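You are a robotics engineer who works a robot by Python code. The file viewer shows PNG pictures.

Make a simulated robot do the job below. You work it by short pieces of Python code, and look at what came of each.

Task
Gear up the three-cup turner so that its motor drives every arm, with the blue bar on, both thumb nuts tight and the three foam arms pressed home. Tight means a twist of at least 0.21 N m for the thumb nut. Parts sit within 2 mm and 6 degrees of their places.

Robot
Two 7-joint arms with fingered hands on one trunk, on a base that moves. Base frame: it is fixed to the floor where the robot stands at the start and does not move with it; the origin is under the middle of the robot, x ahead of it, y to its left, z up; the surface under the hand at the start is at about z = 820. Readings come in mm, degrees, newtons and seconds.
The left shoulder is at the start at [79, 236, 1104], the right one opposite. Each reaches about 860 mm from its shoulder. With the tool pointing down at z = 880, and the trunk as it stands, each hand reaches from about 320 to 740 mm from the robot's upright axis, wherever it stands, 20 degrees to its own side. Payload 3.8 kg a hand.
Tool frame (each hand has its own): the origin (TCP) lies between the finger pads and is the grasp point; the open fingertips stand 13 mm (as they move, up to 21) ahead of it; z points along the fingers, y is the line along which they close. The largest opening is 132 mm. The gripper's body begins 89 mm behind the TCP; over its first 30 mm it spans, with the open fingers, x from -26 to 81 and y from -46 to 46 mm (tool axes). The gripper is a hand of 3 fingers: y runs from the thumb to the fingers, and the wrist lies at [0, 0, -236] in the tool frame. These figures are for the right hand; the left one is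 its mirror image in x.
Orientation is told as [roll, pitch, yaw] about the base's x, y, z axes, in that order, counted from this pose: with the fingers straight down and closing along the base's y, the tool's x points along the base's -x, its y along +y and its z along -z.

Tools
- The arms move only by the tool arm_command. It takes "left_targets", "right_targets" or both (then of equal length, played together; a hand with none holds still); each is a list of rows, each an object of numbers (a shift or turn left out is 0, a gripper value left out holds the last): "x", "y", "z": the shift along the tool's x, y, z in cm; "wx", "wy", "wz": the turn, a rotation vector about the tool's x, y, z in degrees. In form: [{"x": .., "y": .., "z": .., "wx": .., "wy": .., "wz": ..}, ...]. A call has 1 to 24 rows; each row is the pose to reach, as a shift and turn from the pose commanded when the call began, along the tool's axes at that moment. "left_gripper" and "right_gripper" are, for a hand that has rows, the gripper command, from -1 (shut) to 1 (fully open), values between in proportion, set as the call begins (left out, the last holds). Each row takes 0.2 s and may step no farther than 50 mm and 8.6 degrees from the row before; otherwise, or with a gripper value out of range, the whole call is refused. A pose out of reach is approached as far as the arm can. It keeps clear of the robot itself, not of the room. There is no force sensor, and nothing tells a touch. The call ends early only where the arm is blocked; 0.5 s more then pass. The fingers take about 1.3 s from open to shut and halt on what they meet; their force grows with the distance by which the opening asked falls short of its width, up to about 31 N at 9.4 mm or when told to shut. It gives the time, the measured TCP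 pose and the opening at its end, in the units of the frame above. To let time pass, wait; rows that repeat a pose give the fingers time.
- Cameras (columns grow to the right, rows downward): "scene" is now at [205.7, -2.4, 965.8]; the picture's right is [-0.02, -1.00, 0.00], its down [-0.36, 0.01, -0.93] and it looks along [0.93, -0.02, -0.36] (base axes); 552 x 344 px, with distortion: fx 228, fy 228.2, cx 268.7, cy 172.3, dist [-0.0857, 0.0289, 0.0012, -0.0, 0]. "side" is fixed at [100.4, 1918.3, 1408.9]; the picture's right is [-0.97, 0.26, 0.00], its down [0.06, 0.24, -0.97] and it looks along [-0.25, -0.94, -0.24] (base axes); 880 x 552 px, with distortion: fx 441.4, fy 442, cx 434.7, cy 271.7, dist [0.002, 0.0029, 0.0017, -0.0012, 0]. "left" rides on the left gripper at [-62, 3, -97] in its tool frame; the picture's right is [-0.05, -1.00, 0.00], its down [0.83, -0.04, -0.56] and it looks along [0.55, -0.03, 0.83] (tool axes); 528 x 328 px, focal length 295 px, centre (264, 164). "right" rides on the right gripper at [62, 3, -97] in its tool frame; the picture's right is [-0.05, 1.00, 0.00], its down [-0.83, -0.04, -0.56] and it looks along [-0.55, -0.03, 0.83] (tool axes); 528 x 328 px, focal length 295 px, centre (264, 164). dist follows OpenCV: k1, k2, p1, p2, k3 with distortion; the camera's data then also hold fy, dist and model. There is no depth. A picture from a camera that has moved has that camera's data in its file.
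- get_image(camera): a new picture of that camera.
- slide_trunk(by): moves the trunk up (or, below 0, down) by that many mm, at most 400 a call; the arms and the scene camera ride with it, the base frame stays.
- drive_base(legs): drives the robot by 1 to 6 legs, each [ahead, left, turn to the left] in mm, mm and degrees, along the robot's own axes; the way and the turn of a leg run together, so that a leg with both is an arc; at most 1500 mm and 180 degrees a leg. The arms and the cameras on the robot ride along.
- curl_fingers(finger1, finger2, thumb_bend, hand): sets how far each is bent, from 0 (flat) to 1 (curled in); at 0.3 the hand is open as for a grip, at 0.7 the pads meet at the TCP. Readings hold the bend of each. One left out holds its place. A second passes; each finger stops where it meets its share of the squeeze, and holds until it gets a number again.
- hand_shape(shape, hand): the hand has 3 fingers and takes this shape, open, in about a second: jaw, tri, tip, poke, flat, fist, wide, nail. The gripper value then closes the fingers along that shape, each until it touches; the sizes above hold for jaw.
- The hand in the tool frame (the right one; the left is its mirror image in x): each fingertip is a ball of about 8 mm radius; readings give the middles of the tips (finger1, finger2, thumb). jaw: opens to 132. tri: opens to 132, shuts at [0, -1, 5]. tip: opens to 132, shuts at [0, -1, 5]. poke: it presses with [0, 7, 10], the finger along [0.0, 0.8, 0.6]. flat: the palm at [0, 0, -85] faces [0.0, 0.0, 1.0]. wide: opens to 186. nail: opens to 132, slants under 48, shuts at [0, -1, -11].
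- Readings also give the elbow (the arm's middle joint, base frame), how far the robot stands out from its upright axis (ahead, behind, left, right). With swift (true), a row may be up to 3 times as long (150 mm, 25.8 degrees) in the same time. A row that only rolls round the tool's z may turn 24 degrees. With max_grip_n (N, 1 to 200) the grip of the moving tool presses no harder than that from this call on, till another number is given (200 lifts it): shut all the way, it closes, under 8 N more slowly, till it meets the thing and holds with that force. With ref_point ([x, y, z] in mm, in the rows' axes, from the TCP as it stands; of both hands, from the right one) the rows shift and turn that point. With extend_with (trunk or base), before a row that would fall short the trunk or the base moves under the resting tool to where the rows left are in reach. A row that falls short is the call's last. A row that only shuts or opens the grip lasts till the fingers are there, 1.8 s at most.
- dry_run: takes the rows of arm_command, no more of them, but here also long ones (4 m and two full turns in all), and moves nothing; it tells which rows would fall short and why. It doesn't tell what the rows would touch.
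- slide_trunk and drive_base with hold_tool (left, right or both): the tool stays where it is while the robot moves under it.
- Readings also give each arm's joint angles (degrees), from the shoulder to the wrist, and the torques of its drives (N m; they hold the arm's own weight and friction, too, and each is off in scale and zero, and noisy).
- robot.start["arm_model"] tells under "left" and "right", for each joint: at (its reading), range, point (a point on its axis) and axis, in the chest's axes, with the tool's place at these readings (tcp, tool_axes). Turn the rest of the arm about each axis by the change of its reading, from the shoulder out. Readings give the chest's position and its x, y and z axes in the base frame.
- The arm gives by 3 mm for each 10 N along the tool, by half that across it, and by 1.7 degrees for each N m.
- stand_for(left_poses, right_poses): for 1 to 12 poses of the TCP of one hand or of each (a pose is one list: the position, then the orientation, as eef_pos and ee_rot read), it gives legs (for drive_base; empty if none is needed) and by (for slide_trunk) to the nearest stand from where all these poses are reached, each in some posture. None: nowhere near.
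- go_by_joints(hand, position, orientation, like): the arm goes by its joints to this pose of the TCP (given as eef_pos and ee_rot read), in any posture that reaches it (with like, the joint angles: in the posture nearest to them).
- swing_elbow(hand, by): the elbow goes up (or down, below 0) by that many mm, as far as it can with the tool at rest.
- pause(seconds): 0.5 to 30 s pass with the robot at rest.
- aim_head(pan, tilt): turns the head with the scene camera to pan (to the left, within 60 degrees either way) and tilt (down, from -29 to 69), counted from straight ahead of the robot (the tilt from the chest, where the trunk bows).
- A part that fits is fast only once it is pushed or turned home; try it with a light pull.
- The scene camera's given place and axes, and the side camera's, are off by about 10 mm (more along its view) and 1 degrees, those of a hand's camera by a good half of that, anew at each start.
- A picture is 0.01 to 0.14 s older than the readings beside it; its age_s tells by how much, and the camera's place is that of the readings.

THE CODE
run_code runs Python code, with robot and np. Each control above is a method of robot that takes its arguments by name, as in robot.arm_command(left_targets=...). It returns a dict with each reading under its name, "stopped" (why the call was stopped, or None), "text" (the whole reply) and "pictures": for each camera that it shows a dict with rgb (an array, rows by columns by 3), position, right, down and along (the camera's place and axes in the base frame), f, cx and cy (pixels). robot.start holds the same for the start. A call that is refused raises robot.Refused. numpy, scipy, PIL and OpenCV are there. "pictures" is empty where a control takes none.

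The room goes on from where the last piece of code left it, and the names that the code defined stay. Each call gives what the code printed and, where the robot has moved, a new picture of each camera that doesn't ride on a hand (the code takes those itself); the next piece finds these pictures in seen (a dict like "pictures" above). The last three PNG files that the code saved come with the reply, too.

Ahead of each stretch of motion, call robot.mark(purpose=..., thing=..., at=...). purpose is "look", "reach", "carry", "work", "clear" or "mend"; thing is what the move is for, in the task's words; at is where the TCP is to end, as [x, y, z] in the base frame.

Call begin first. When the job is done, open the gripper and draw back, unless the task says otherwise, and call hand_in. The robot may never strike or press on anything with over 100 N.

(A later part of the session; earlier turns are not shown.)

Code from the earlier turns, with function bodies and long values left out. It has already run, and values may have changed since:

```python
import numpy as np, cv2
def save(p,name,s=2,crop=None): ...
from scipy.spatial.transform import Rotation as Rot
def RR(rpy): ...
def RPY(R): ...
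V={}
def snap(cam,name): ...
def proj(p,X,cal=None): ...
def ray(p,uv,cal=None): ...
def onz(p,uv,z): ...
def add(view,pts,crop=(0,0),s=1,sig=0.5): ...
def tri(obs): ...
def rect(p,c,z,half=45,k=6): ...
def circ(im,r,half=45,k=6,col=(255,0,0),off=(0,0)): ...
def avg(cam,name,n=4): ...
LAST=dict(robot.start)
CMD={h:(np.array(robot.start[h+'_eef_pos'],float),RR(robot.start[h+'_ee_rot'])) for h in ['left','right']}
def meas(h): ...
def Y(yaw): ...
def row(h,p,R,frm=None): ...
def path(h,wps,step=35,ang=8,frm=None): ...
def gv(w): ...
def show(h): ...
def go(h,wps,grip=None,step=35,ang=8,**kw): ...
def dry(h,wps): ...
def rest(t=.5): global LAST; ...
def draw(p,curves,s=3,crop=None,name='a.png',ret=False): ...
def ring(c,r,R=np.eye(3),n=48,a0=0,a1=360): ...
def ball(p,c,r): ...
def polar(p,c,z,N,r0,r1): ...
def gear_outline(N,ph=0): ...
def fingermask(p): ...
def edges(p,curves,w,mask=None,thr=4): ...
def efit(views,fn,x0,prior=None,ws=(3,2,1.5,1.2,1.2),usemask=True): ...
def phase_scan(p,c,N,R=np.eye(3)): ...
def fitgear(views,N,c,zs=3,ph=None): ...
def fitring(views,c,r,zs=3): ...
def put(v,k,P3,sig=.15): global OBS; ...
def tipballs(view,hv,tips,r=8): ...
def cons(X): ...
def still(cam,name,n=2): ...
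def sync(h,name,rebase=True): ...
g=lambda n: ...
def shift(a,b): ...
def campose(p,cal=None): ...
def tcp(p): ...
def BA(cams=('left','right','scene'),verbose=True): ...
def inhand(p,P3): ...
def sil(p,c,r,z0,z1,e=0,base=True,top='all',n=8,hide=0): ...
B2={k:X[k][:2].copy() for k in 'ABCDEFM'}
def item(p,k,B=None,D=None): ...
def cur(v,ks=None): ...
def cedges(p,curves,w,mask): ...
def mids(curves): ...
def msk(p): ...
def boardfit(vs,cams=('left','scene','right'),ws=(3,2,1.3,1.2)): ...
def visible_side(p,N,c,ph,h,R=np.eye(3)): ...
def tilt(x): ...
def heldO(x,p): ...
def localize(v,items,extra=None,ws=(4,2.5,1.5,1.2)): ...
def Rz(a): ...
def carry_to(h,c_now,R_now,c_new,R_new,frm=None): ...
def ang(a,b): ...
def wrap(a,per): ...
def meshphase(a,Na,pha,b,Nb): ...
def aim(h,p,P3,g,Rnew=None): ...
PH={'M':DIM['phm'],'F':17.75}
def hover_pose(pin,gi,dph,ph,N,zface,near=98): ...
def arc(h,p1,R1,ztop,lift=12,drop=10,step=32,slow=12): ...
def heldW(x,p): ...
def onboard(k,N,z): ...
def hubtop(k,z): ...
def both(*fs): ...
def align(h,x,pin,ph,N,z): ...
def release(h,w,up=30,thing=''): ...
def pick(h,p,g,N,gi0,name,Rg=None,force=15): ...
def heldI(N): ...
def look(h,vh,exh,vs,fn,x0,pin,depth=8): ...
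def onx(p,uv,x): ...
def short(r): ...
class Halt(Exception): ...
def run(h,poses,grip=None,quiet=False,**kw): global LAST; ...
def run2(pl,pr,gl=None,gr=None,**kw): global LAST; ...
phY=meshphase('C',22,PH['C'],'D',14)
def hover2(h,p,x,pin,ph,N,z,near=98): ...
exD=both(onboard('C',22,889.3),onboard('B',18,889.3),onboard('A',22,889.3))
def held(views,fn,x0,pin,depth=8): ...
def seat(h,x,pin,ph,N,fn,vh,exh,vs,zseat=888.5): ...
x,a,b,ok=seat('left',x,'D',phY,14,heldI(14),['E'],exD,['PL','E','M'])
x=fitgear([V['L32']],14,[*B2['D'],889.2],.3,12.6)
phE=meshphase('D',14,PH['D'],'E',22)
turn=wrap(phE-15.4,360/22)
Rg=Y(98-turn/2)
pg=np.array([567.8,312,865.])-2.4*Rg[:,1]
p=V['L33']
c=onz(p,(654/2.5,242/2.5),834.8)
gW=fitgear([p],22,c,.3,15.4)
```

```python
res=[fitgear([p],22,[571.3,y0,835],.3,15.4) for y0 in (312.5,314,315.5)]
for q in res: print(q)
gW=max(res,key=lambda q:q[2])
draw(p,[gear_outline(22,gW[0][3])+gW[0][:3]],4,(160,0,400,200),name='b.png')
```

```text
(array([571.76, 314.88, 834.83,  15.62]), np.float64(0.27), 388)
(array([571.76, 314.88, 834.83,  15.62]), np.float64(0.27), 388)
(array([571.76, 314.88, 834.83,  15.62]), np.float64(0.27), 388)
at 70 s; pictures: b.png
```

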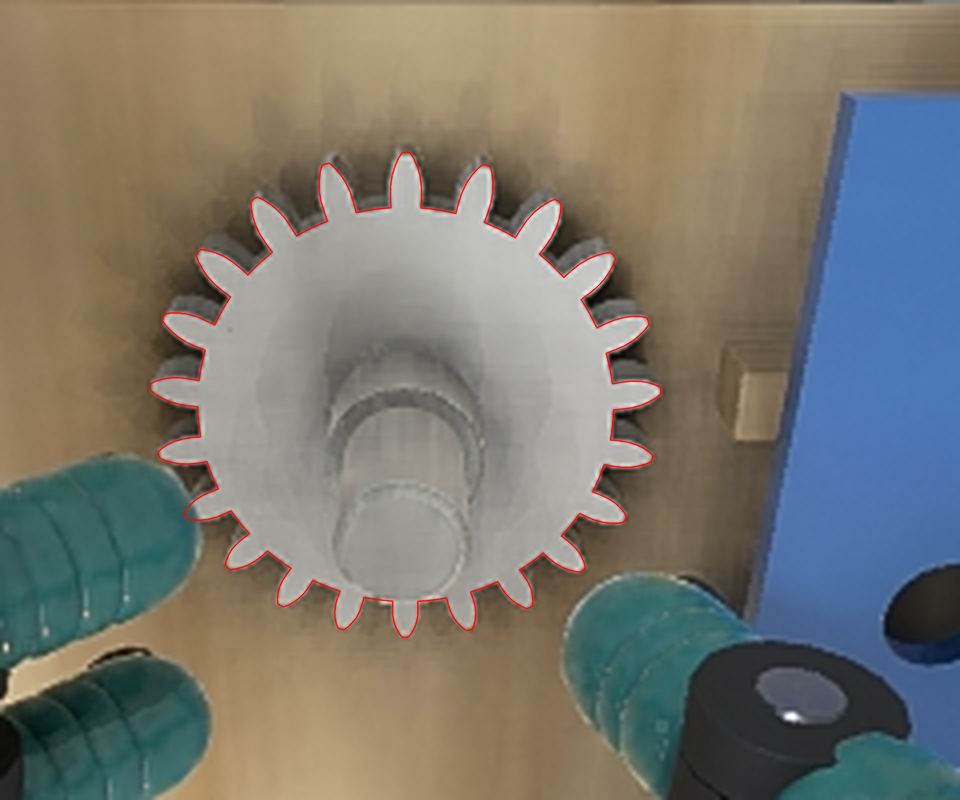

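```python
giW=inhand(V['H25'],[374.9,44.14,911.99]); print(giW)
gi,dph=pick('left',V['L33'],gW[0],22,[-.4,2.3,31],'L34',Y(95.2))
assert 4<LAST['left_width']<14 and np.linalg.norm(gi-[0,2.2,31])<3
yaw=98+wrap(phE-dph-.8-98,360/22); Rp=RR([2.5,0,yaw]); ph_=np.array([*B2['E'],914])-Rp@np.r_[giW[:2],gi[2]]; print(ph_,yaw)
robot.mark(purpose='carry',thing='white gear for the left arm',at=(ph_-[0,0,25]).tolist())
run('left',arc('left',ph_,Rp,964,drop=8))
exE=both(onboard('C',22,889.3),onboard('B',18,889.3),onboard('A',22,889.3))
x,a,b=look('left',['PL','M'],exE,['PL','M'],heldW,[*B2['E'],914,phE,0,0],'E'); print(phE)
draw(V[b],heldW(x,V[b])+cur(b)+item(V[b],'E'),8,(140,80,320,210),'a.png'); draw(V[a],heldW(x,V[a])+cur(a)+exE(0),4,(60,0,400,328),'b.png')
```

```text
[-0.82  2.38 30.49]
left t 72.4 pos [573.1, 313.5, 865.5] rot [-0.3, 0.1, 95.2] cmd [573.62 312.99 864.86] [-0.45  0.01 95.11] w 8.5 stopped None
  tips [[-12.4, 14.5, 5.0], [11.8, 9.1, 6.0], [0.5, -13.7, 4.0]] q [92.5, 70.3, -63.0, 84.4, -90.3, 89.6, 40.4] tau [13.07, 7.25, 8.6, 1.26, -0.2, 0.07, -0.1] chest [34.3, 0.4, 1099.5]
(array([570.19, 315.13, 832.91,  17.12]), np.float64(0.26), 253) [-1.79  2.38 31.3 ] -78.03876620617157
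[351.31 259.18 945.17] 98.35235864682437
left t 75.3 pos [349.4, 259.9, 946.4] rot [2.5, 0.0, 98.2] cmd [351.31 259.18 945.17] [ 2.5   0.   98.35] w 5.3 stopped None
  tips [[-12.4, 13.1, 4.8], [12.2, 5.0, 4.1], [-0.5, -10.2, 3.0]] q [92.1, 92.8, -52.8, 134.8, -72.2, 91.9, 74.8] tau [6.88, 4.54, 7.19, -0.96, 0.0, 0.16, -0.15] chest [33.2, -0.4, 1102.4]
H32 d [ 0.57 -0.39  0.02 -0.06 -0.01  0.05] res 0.22 961
S32 d [ 0.58 -0.32 -0.17  0.03  0.02  0.08] res 0.22 252
['H32'] [346.07 260.62 915.18   1.65  -1.99  -1.17] 0.29 268 offset [-1.26  0.89]
['H32', 'S32'] [346.08 260.33 914.38   1.68  -1.87  -1.22] 0.28 635 offset [-1.24  0.62]
4.749956077016428
at 75 s; pictures: scene, side, a.png, b.png
```

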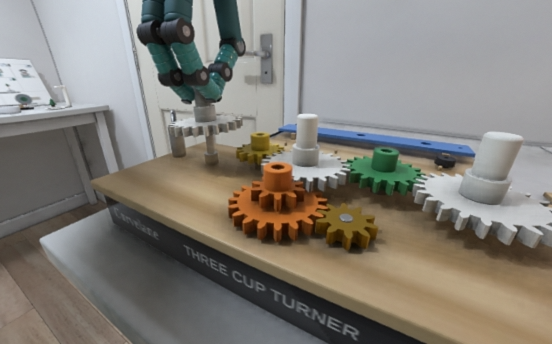

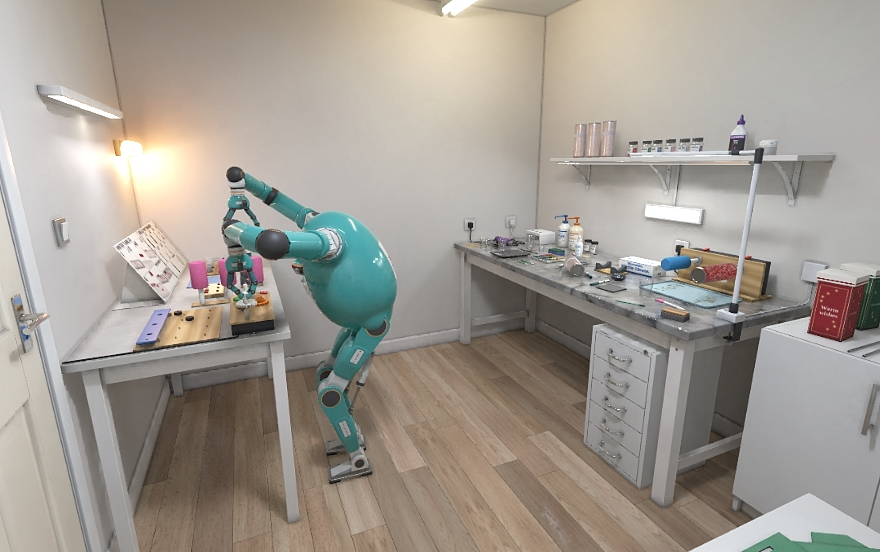

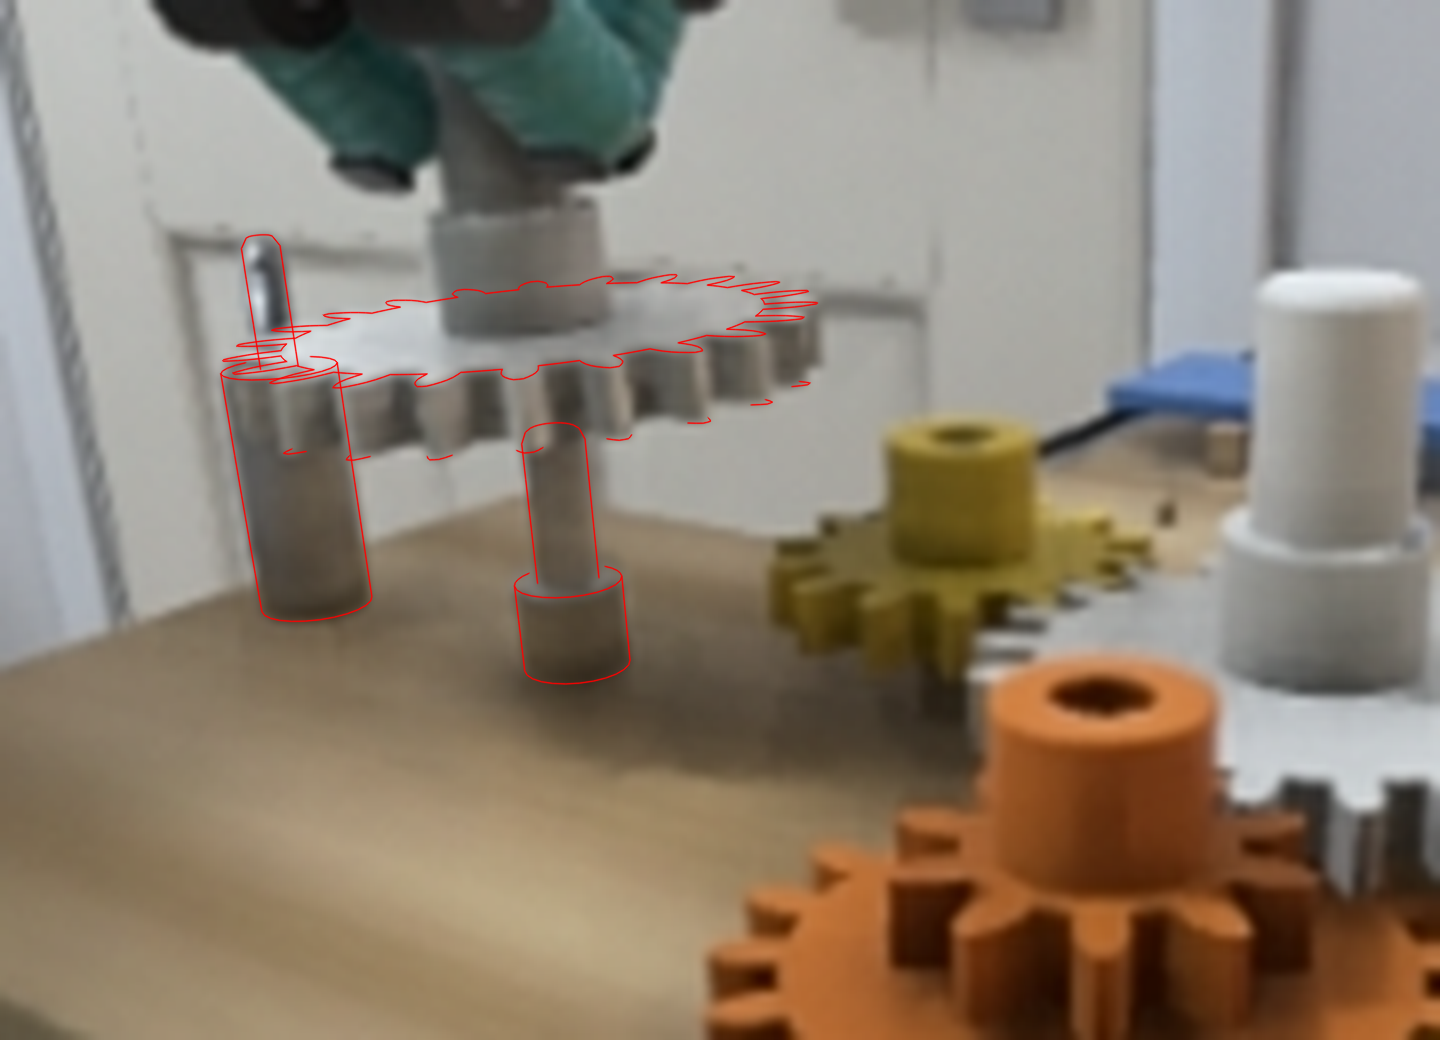

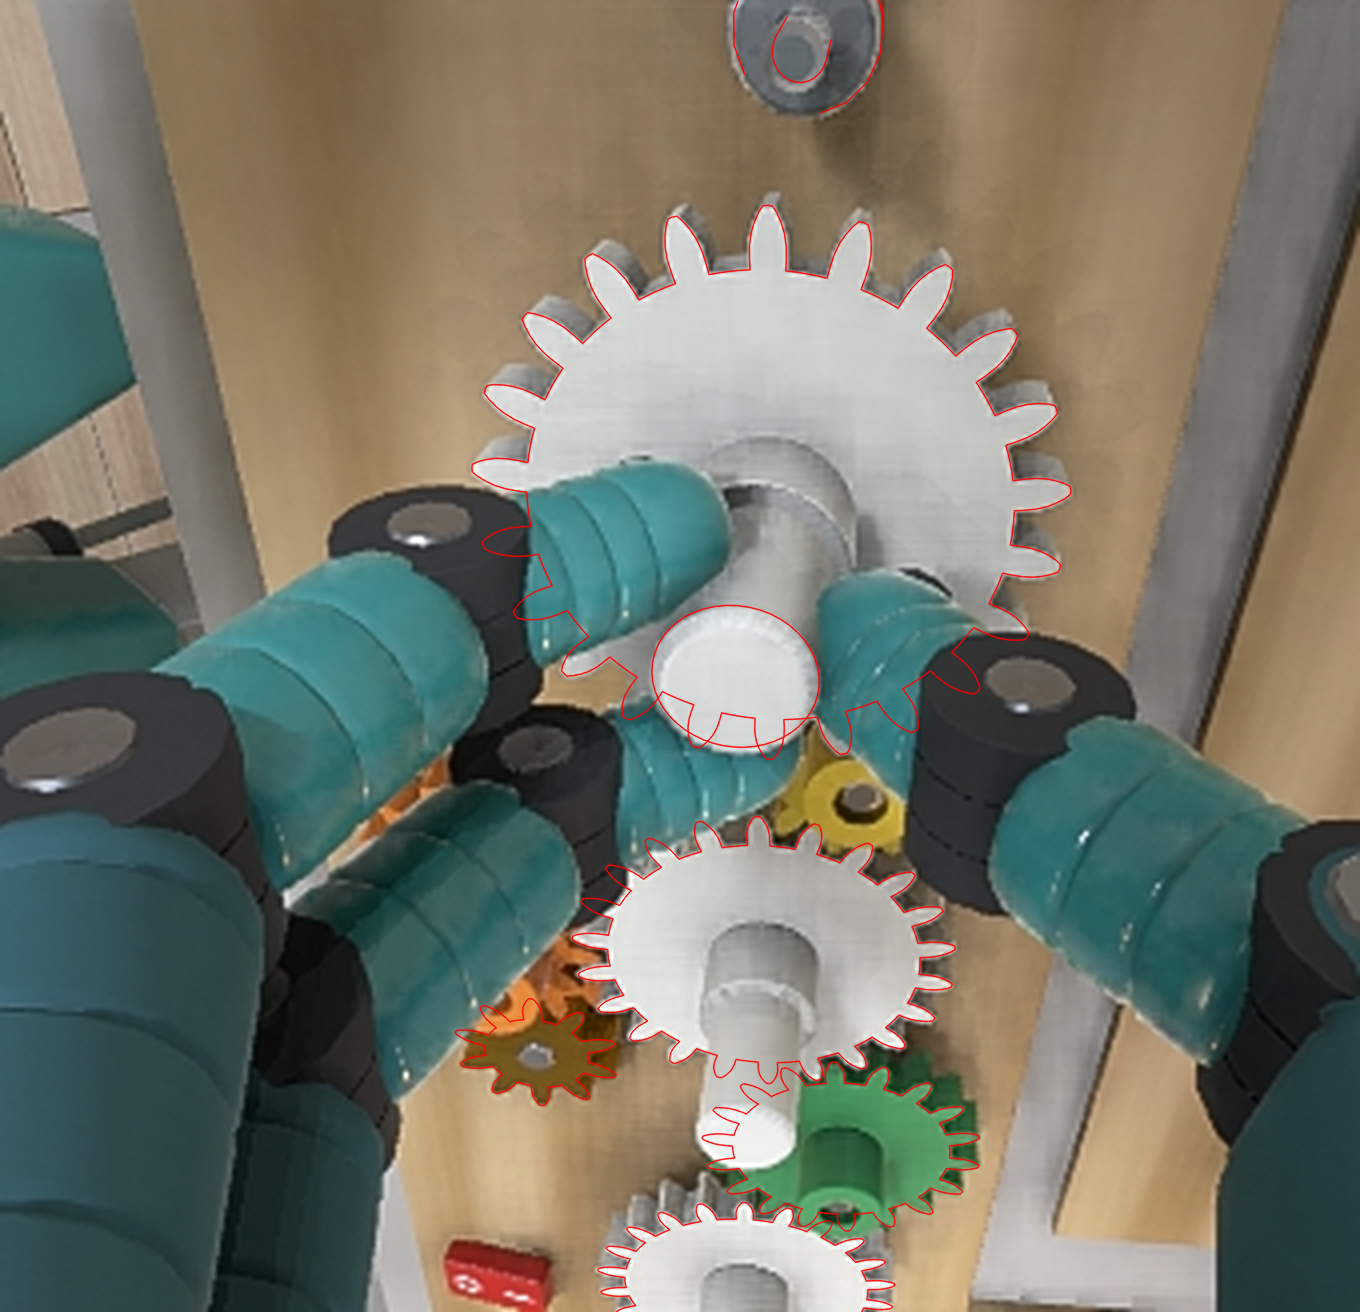

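```python
x,a,b,ok=seat('left',x,'E',phE,22,heldW,['PL','M'],exE,['PL','M'])
save(V[a],'a.png',2.5); save(V[b],'b.png',8,(140,80,320,210))
```

```text
H33 d [ 1.15 -0.18  1.89 -0.11 -0.08  0.13] res 0.25 874
S33 d [ 0.6  -0.33 -0.15  0.04  0.02  0.07] res 0.23 251
['H33'] [347.04 262.2  912.22   4.26   0.93   1.03] 0.29 264 offset [-0.59  2.88]
['H33', 'S33'] [347.1  261.86 911.1    4.46   1.17   0.43] 0.31 601 offset [-0.45  2.58]
H34 d [-0.41 -0.05  0.02  0.02 -0.08  0.09] res 0.24 849
S34 d [ 0.5  -0.41 -0.1   0.07  0.02  0.07] res 0.24 248
['H34'] [348.49 260.82 912.77   4.28   0.91   1.07] 0.27 266 offset [0.85 1.49]
['H34', 'S34'] [348.54 260.47 911.58   4.46   1.27   0.59] 0.31 615 offset [0.97 1.2 ]
H35 d [ 0.44 -0.02 -0.38 -0.08 -0.07  0.15] res 0.23 831
S35 d [ 0.57 -0.39 -0.12  0.04  0.03  0.08] res 0.23 247
['H35'] [347.55 259.25 911.93   4.63   0.93   0.67] 0.28 261 offset [-0.03 -0.07]
['H35', 'S35'] [347.58 259.1  911.41   4.68   1.15   0.53] 0.27 610 offset [ 0.01 -0.2 ]
left t 79.2 pos [352.7, 257.9, 920.2] rot [3.7, -1.7, 102.0] cmd [352.74 255.51 918.73] [  3.43  -2.03 101.99] w 5.1 stopped None
  tips [[-12.4, 13.1, 4.8], [12.8, 6.9, 4.8], [-0.5, -10.2, 3.0]] q [90.0, 89.4, -55.1, 134.3, -76.1, 91.9, 80.1] tau [7.72, 5.2, 7.22, 0.16, -0.06, -0.14, -0.11] chest [33.2, -0.3, 1102.5]
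H36 d [-0.29 -0.36  0.13  0.07 -0.02  0.04] res 0.24 617
S36 d [ 0.48 -0.44 -0.06  0.09  0.02  0.05] res 0.21 230
['H36'] [347.01 259.25 890.16   4.3    2.15   0.59] 0.29 267 offset [-0.56  0.1 ]
['H36', 'S36'] [347.01 259.14 889.67   4.34   2.44   0.49] 0.24 624 offset [-0.54  0.03]
at 79 s; pictures: scene, side, a.png, b.png
```

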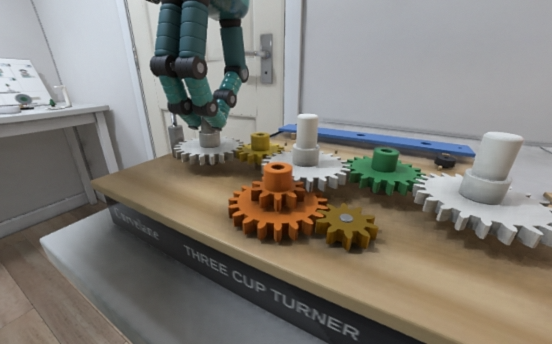

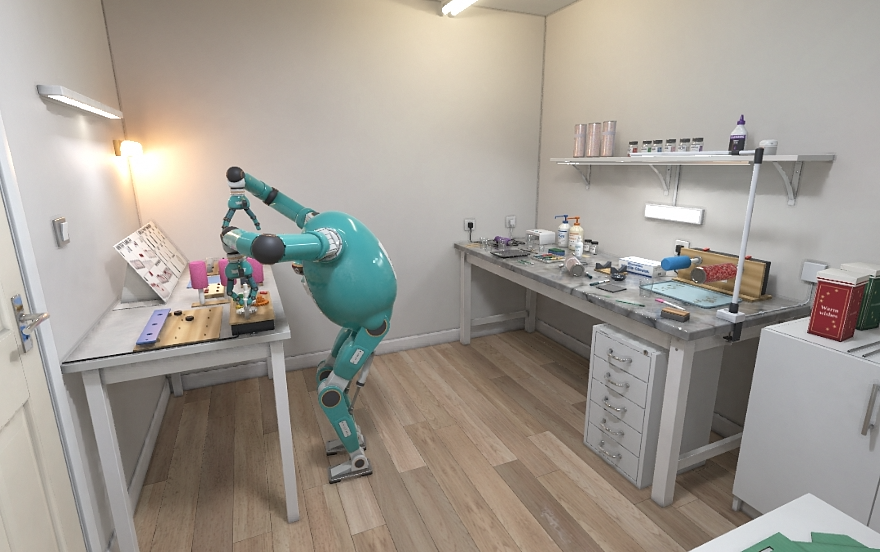

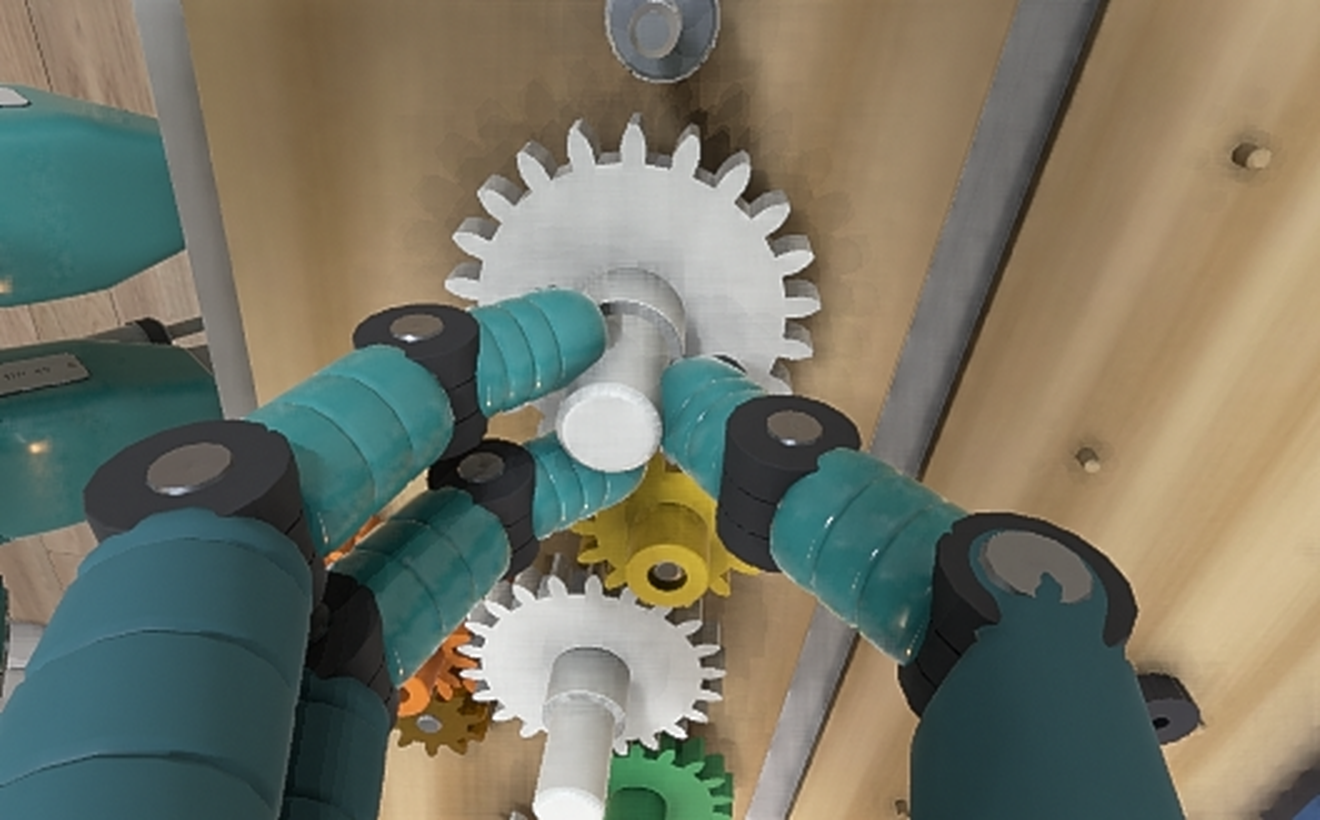

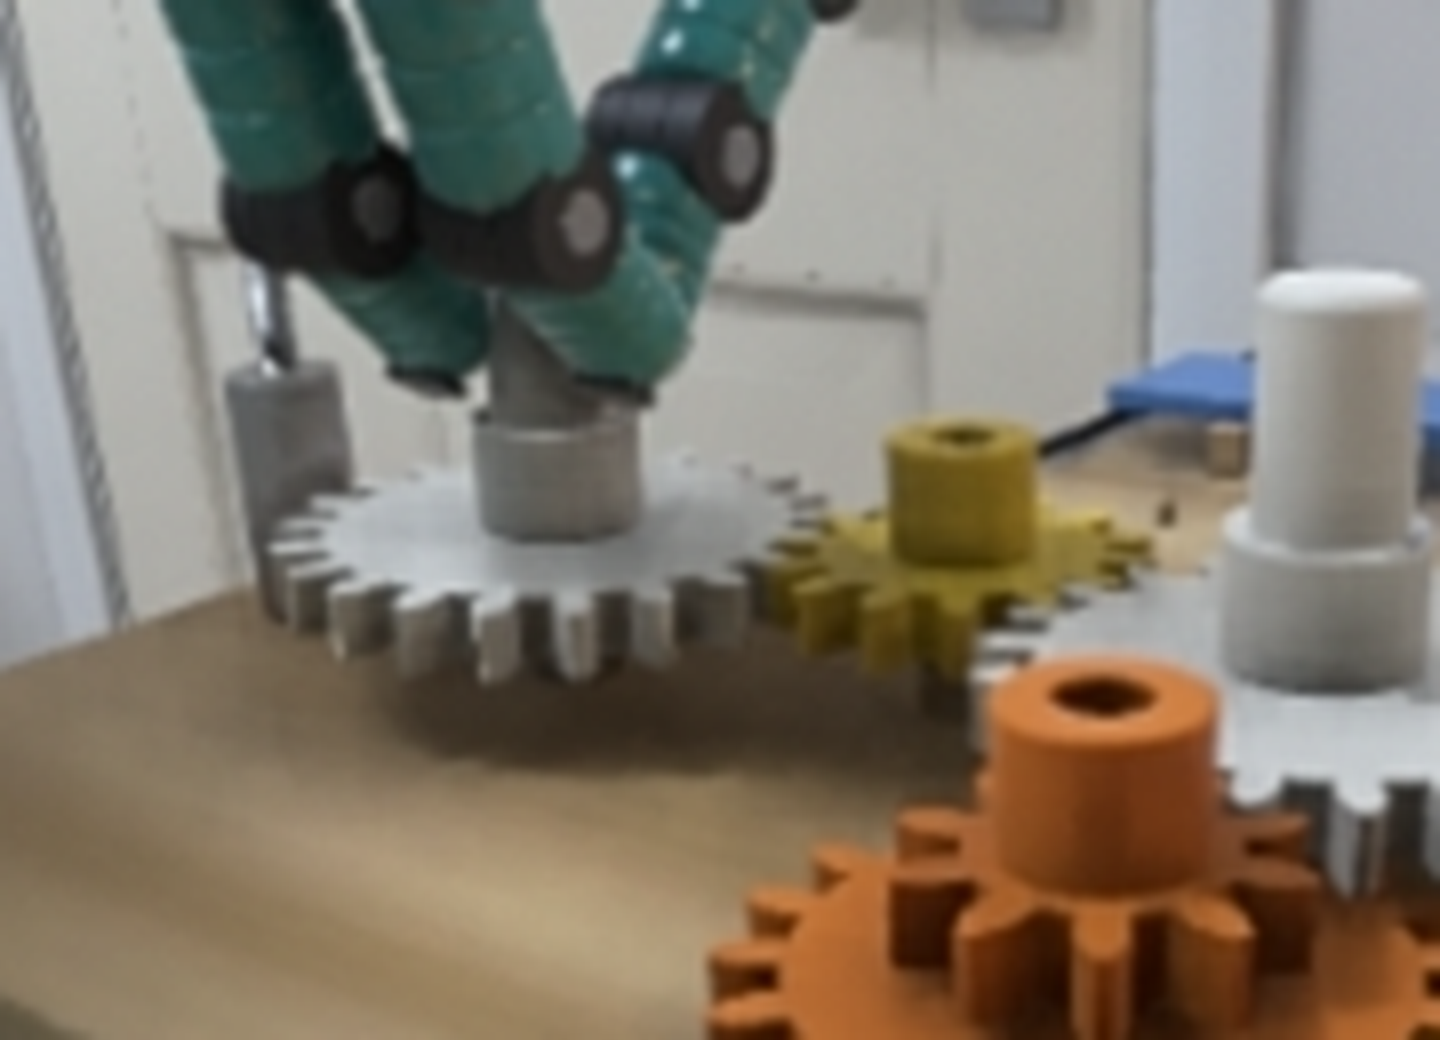

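```python
UB=(B2['PL']-B2['PR']); LB=np.linalg.norm(UB); UB=UB/LB
HS=[float((B2[k]-B2['C'])@UB) for k in ['PR','A','C','E','PL']]; print(HS,np.degrees(np.arctan2(UB[1],UB[0])))
def line(a,b,n=20): return np.linspace(a,b,n+1)
def barR(x): return Rot.from_rotvec(np.radians([x[4],x[5],0])).as_matrix()@Rz(x[3])
BD=dict(w=27.,e=16.,rb=8.6,rs=4.,t=6.)
def bar(x,p,D=None,holes=(0,1,2,3,4),under=True):
    "x: centre of the middle hole on the top face, yaw of the long axis, tilts"
    D=D or BD; R=barR(x); c=np.array(x[:3]); T=lambda q:c+np.asarray(q,float)@R.T
    a,b,w=HS[0]-D['e'],HS[4]+D['e'],D['w']
    out=[T(line([a,w,0],[b,w,0],60)),T(line([a,-w,0],[b,-w,0],60)),T(line([a,-w,0],[a,w,0],14)),T(line([b,-w,0],[b,w,0],14))]
    for i in holes: out.append(T(ring([HS[i],0,0],D['rs'] if i in(0,4) else D['rb'],n=24)))
    if under:
        q=R.T@(campose(p)[1]-c)
        if abs(q[1])>w+10: s=np.sign(q[1])*w; out.append(T(line([a,s,-D['t']],[b,s,-D['t']],60)))
    return out
kd=['w','e','rb','rs','t']
x0=[666.3,198,845,97.3,0,0]
for v,x0 in [('L33',[666,197.6,845,97.5,0,0]),('L15',[666,199,844,97.5,0,0])]:
    xb,e,n=efit([V[v]],lambda x,p:bar(x,p,dict(zip(kd,x[6:]))),x0+[BD[k] for k in kd],np.array([3,3,.3,2,.3,.3,2,2,2,2,2]),ws=(4,3,2,1.5,1.2)); print(v,xb,e,n)
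    draw(V[v],bar(xb,V[v],dict(zip(kd,xb[6:]))),4,(270,0,528,328),v+'.png')
```

```text
[-165.67743256322885, -113.86491229340659, 0.0, 103.94099132251137, 155.99971479551172] 97.27236420701377
L33 [665.7  197.66 845.76  97.45   0.01   0.    26.94  16.64   8.58   3.56   0.05] 0.1713532301344266 201
L15 [665.59 199.36 844.12  97.32   0.11   0.11  26.92  16.     8.59   4.     6.01] 0.14080478359855103 137
at 79 s; pictures: L33.png, L15.png
```

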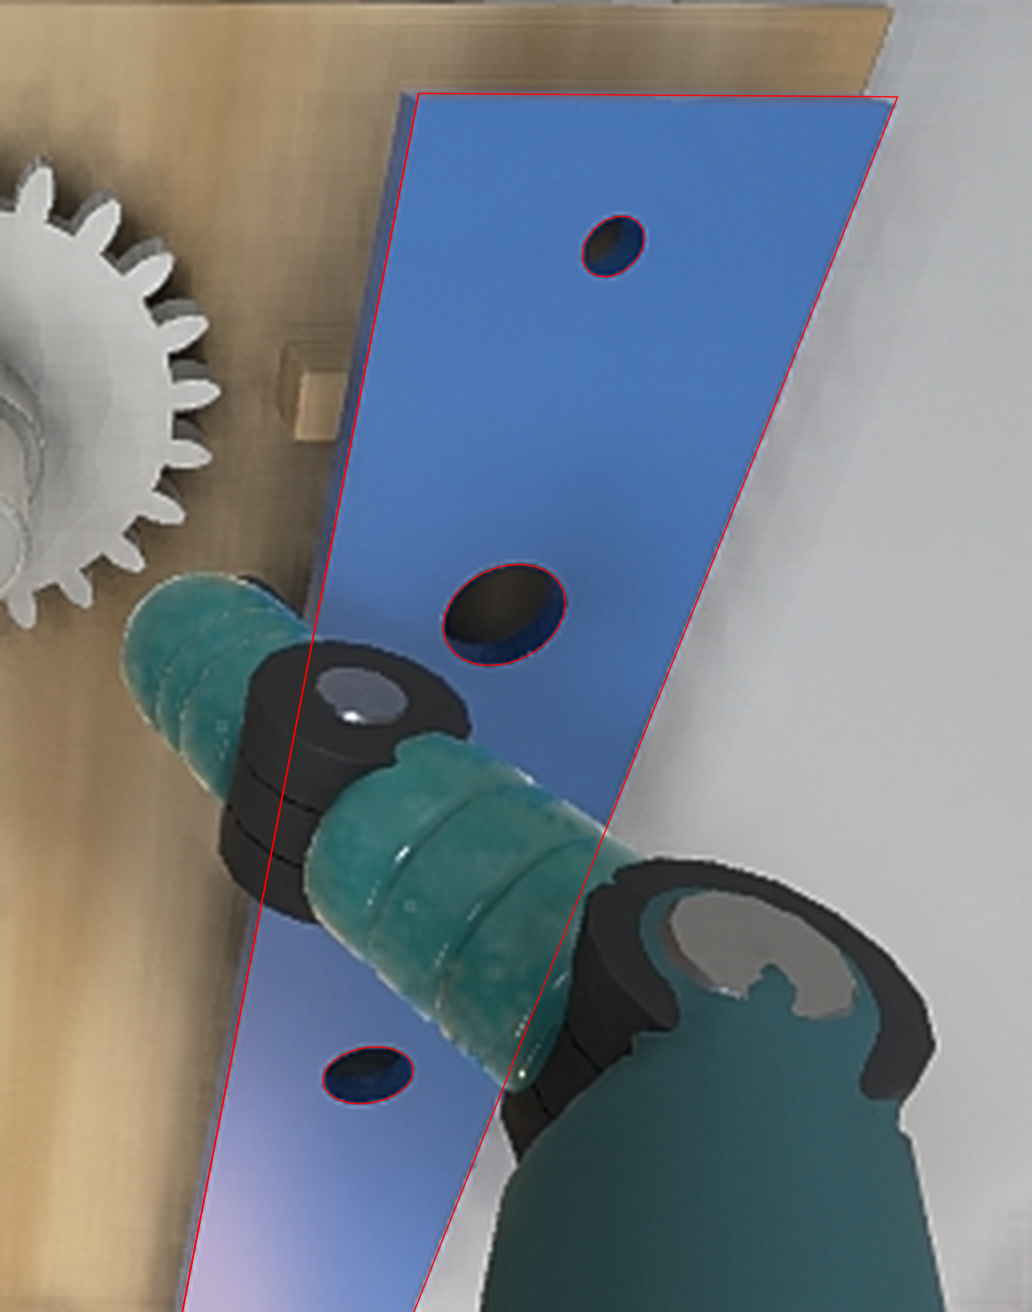

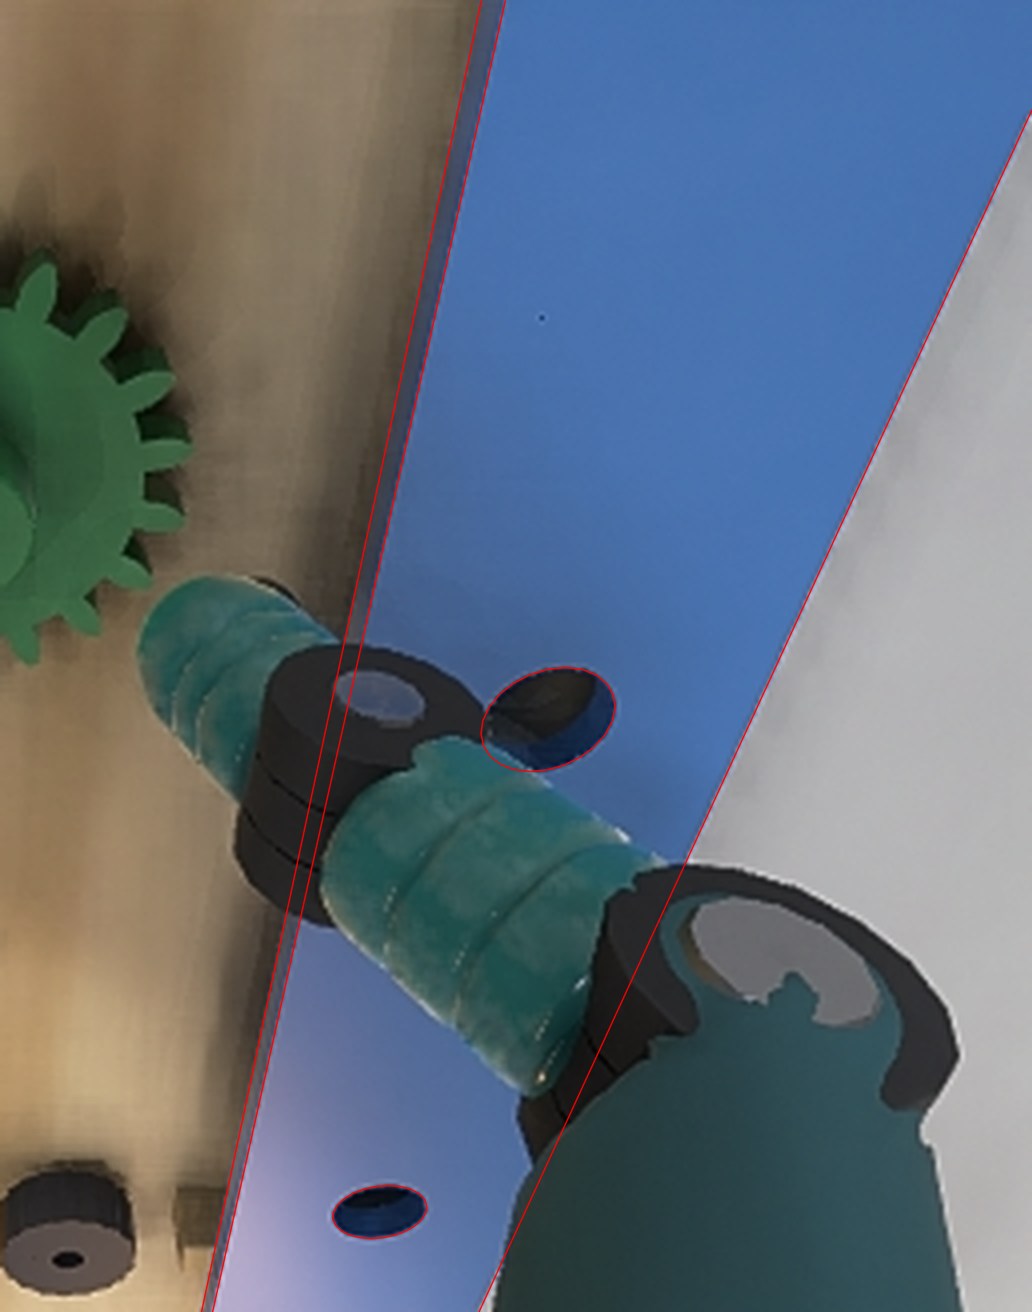

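```python
BD.update(w=26.95,e=16.5,rb=8.6,rs=3.58,t=6.)
release('left',28,30,'white gear for the left arm')
still('left','L37'); localize('L37',['PL','M'],exE); avg('scene','S37',2); localize('S37',['PL','M'])
x=held(['L37','S37'],heldW,[*B2['E'],889.3,4.3,0,0],'E'); PH['E']=x[3]
Rg=Y(97.3); pg=np.array([665.7,198.3,847.2])
robot.mark(purpose='reach',thing='blue bar',at=pg.tolist())
run('left',arc('left',pg+[0,0,28],Rg,955,lift=0,drop=0,step=40),grip=gv(78))
p=sync('left','L38',False)
xb,e,n=efit([p],bar,[665.7,198.3,845,97.3,0,0],np.array([3,3,1,2,.3,.3]),ws=(6,4,3,2,1.5,1.2)); print(xb,e,n)
save(V['L37'],'a.png',2.5); draw(p,bar(xb,p),2.5,name='b.png')
```

```text
L37 d [-0.78 -0.44 -0.34 -0.   -0.08  0.11] res 0.23 1017
S37 d [ 0.49 -0.45  0.01  0.05  0.04  0.07] res 0.23 247
['L37'] [347.01 259.32 890.19   4.45   0.33  -0.06] 0.28 400 offset [-0.47 -0.09]
['L37', 'S37'] [347.03 259.05 889.37   4.44   0.24  -0.08] 0.28 757 offset [-0.45 -0.37]
left t 83.9 pos [665.7, 200.5, 875.5] rot [0.3, 0.1, 97.3] cmd [665.7 198.3 875.2] [ 0.   0.  97.3] w 78.0 stopped None
  tips [[-12.2, 47.0, 5.3], [12.6, 47.1, 4.1], [-0.2, -46.4, 5.8]] q [105.9, 43.3, -67.3, 49.7, -93.7, 93.0, 36.7] tau [17.05, 5.9, 7.02, 1.28, -0.12, 0.01, -0.02] chest [34.2, -0.2, 1098.1]
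L38 tcp [665.48 199.79 876.62] [ 0.3   0.04 97.28] err [-0.22  1.49  1.42] [-0.07  0.3  -0.02]
[665.59 197.88 845.59  97.27  -0.04   0.  ] 0.13201394797708846 156
at 84 s; pictures: scene, side, a.png, b.png
```

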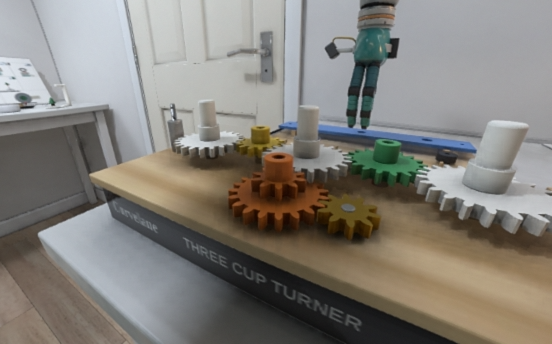

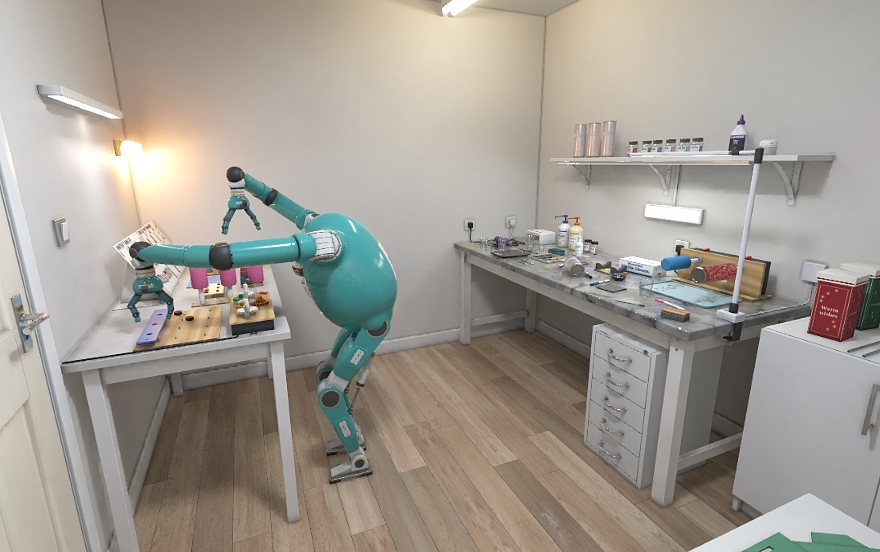

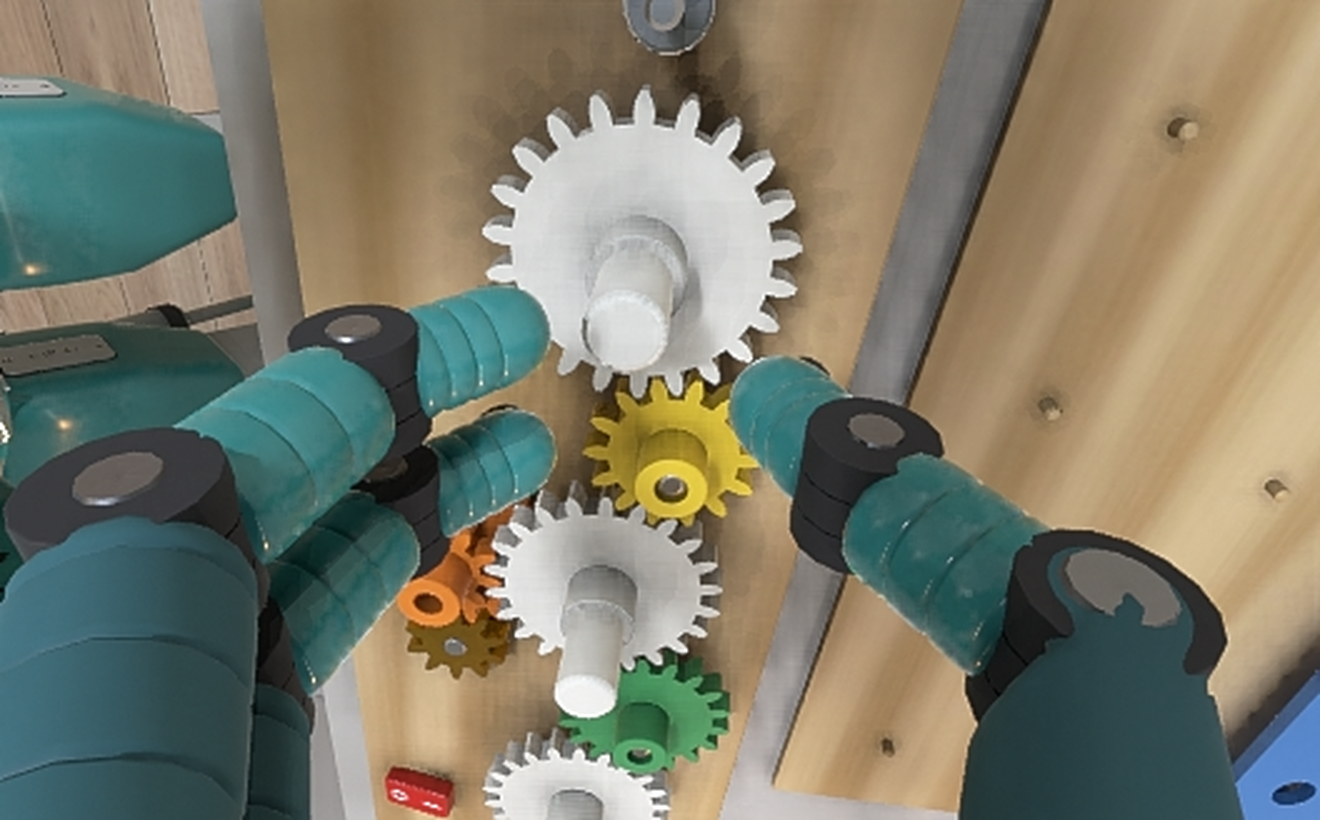

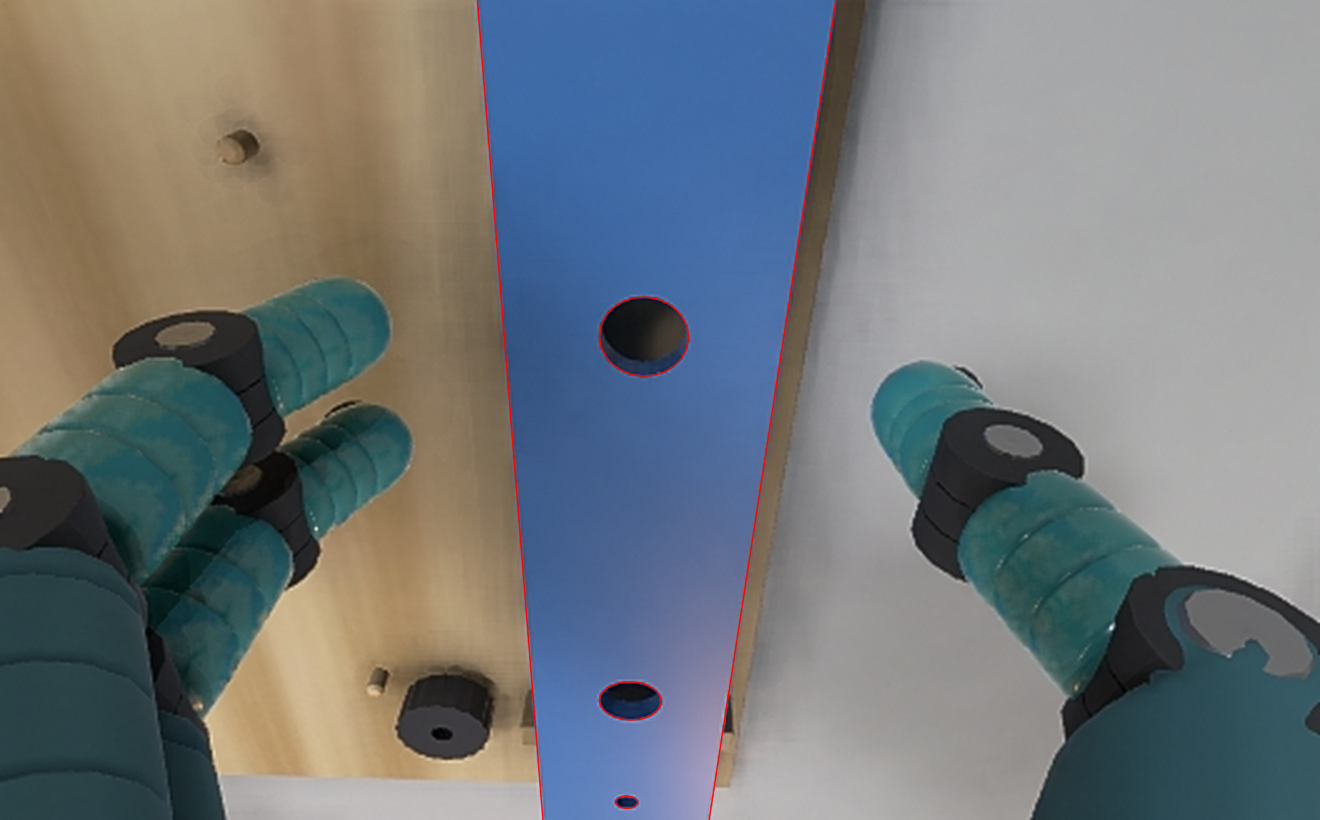

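```python
pg,Rg=aim('left',V['L38'],xb[:3],[0,0,2.2],Y(97.3))
go('left',[(pg+[0,0,8],Rg,20),(pg,Rg,8)],quiet=True)
run('left',[(pg,Rg)],grip=-1,max_grip_n=22)
p=still('left','L39'); t,R=tcp(p)
xb,e,n=efit([p],bar,[*(t+R@np.array([0,0,2.2])),97.3,0,0],np.array([3,3,3,2,2,2]),ws=(6,4,3,2,1.5,1.2)); print(xb,e,n,inhand(p,xb[:3]),t,RPY(R))
draw(p,bar(xb,p),2.5,name='b.png')
```

```text
left t 86.9 pos [665.8, 197.8, 847.0] rot [0.3, 0.2, 97.3] cmd [665.8  196.39 846.37] [-0.3  -0.03 97.32] w 48.1 stopped None
  tips [[-12.3, 31.9, 4.3], [12.0, 31.9, 5.5], [0.3, -32.7, 3.7]] q [103.4, 42.5, -67.9, 49.9, -94.4, 90.1, 37.0] tau [17.94, 5.24, 7.05, 1.74, -0.12, 0.08, -0.06] chest [34.2, -0.1, 1098.0]
[665.69 198.32 846.29  97.4    0.07  -0.51] 0.1660722257720274 95 [ 0.2  -0.03  0.61] [665.64 198.52 846.9 ] [ 0.23  0.1  97.38]
at 87 s; pictures: scene, side, b.png
```

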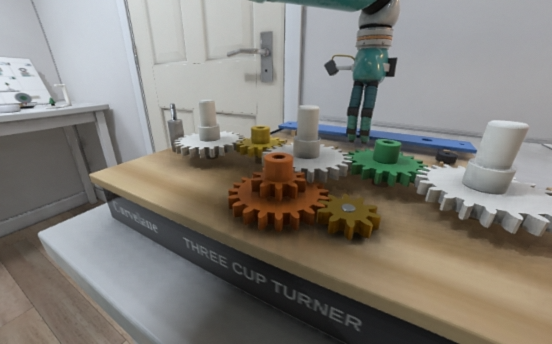

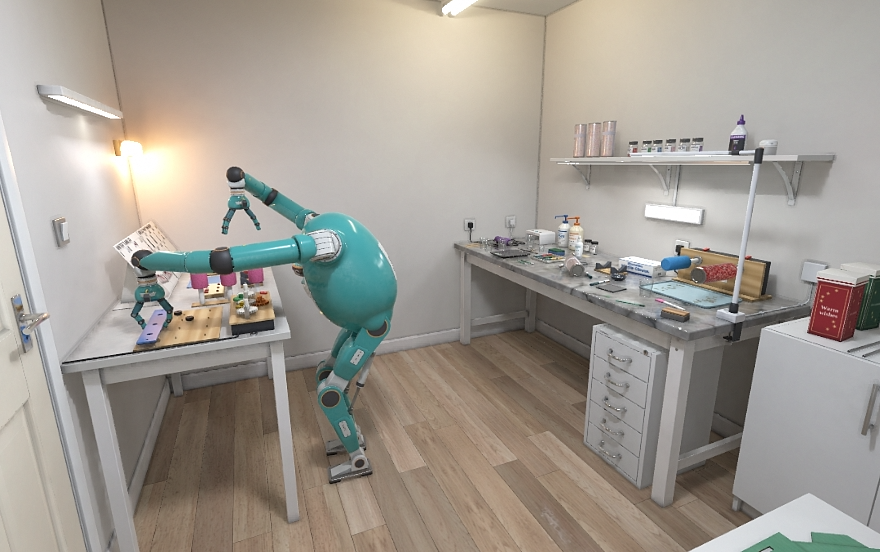

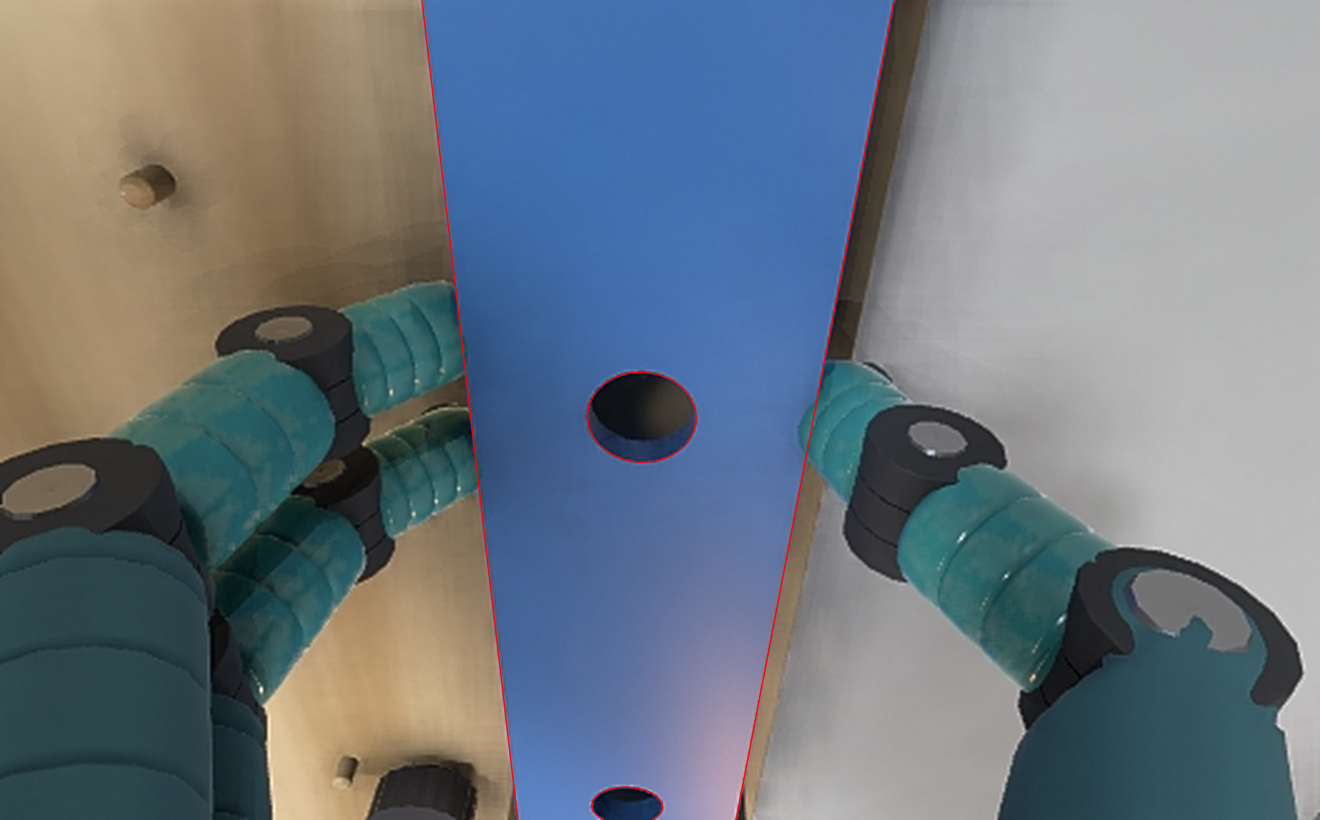

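```python
robot.mark(purpose='carry',thing='blue bar',at=[361,156,911])
LAST=dict(robot.aim_head(pan=23,tilt=18))
avg('scene','S40',3)
t,R=tcp(V['L39'])
ph_,Rp=carry_to('left',xb[:3],barR(xb),[*B2['C'],937],Rz(97.27),frm=(t,R)); Rp=Rp@R.T@CMD['left'][1]
print(ph_,RPY(Rp))
run('left',arc('left',ph_,Rp,958,lift=16,drop=8,step=26,slow=8))
still('left','L41'); avg('scene','S41',3)
save(V['L41'],'a.png',2.5); save(V['S41'],'b.png',3); save(V['S40'],'c.png',3)
```

```text
[360.62 156.54 937.61] [ 0.21 -0.03 97.2 ]
left t 92.2 pos [359.6, 157.4, 938.5] rot [0.6, 0.2, 96.9] cmd [360.62 156.54 937.61] [ 0.21 -0.03 97.2 ] w 48.0 stopped None
  tips [[-12.3, 31.9, 4.3], [12.0, 31.9, 5.5], [0.3, -32.7, 3.7]] q [100.0, 70.0, -56.8, 133.2, -78.0, 96.0, 94.3] tau [10.84, 3.84, 7.64, -0.35, -0.07, 0.02, -0.17] chest [33.1, 1.1, 1103.8]
at 92 s; pictures: scene, side, a.png, b.png, c.png
```

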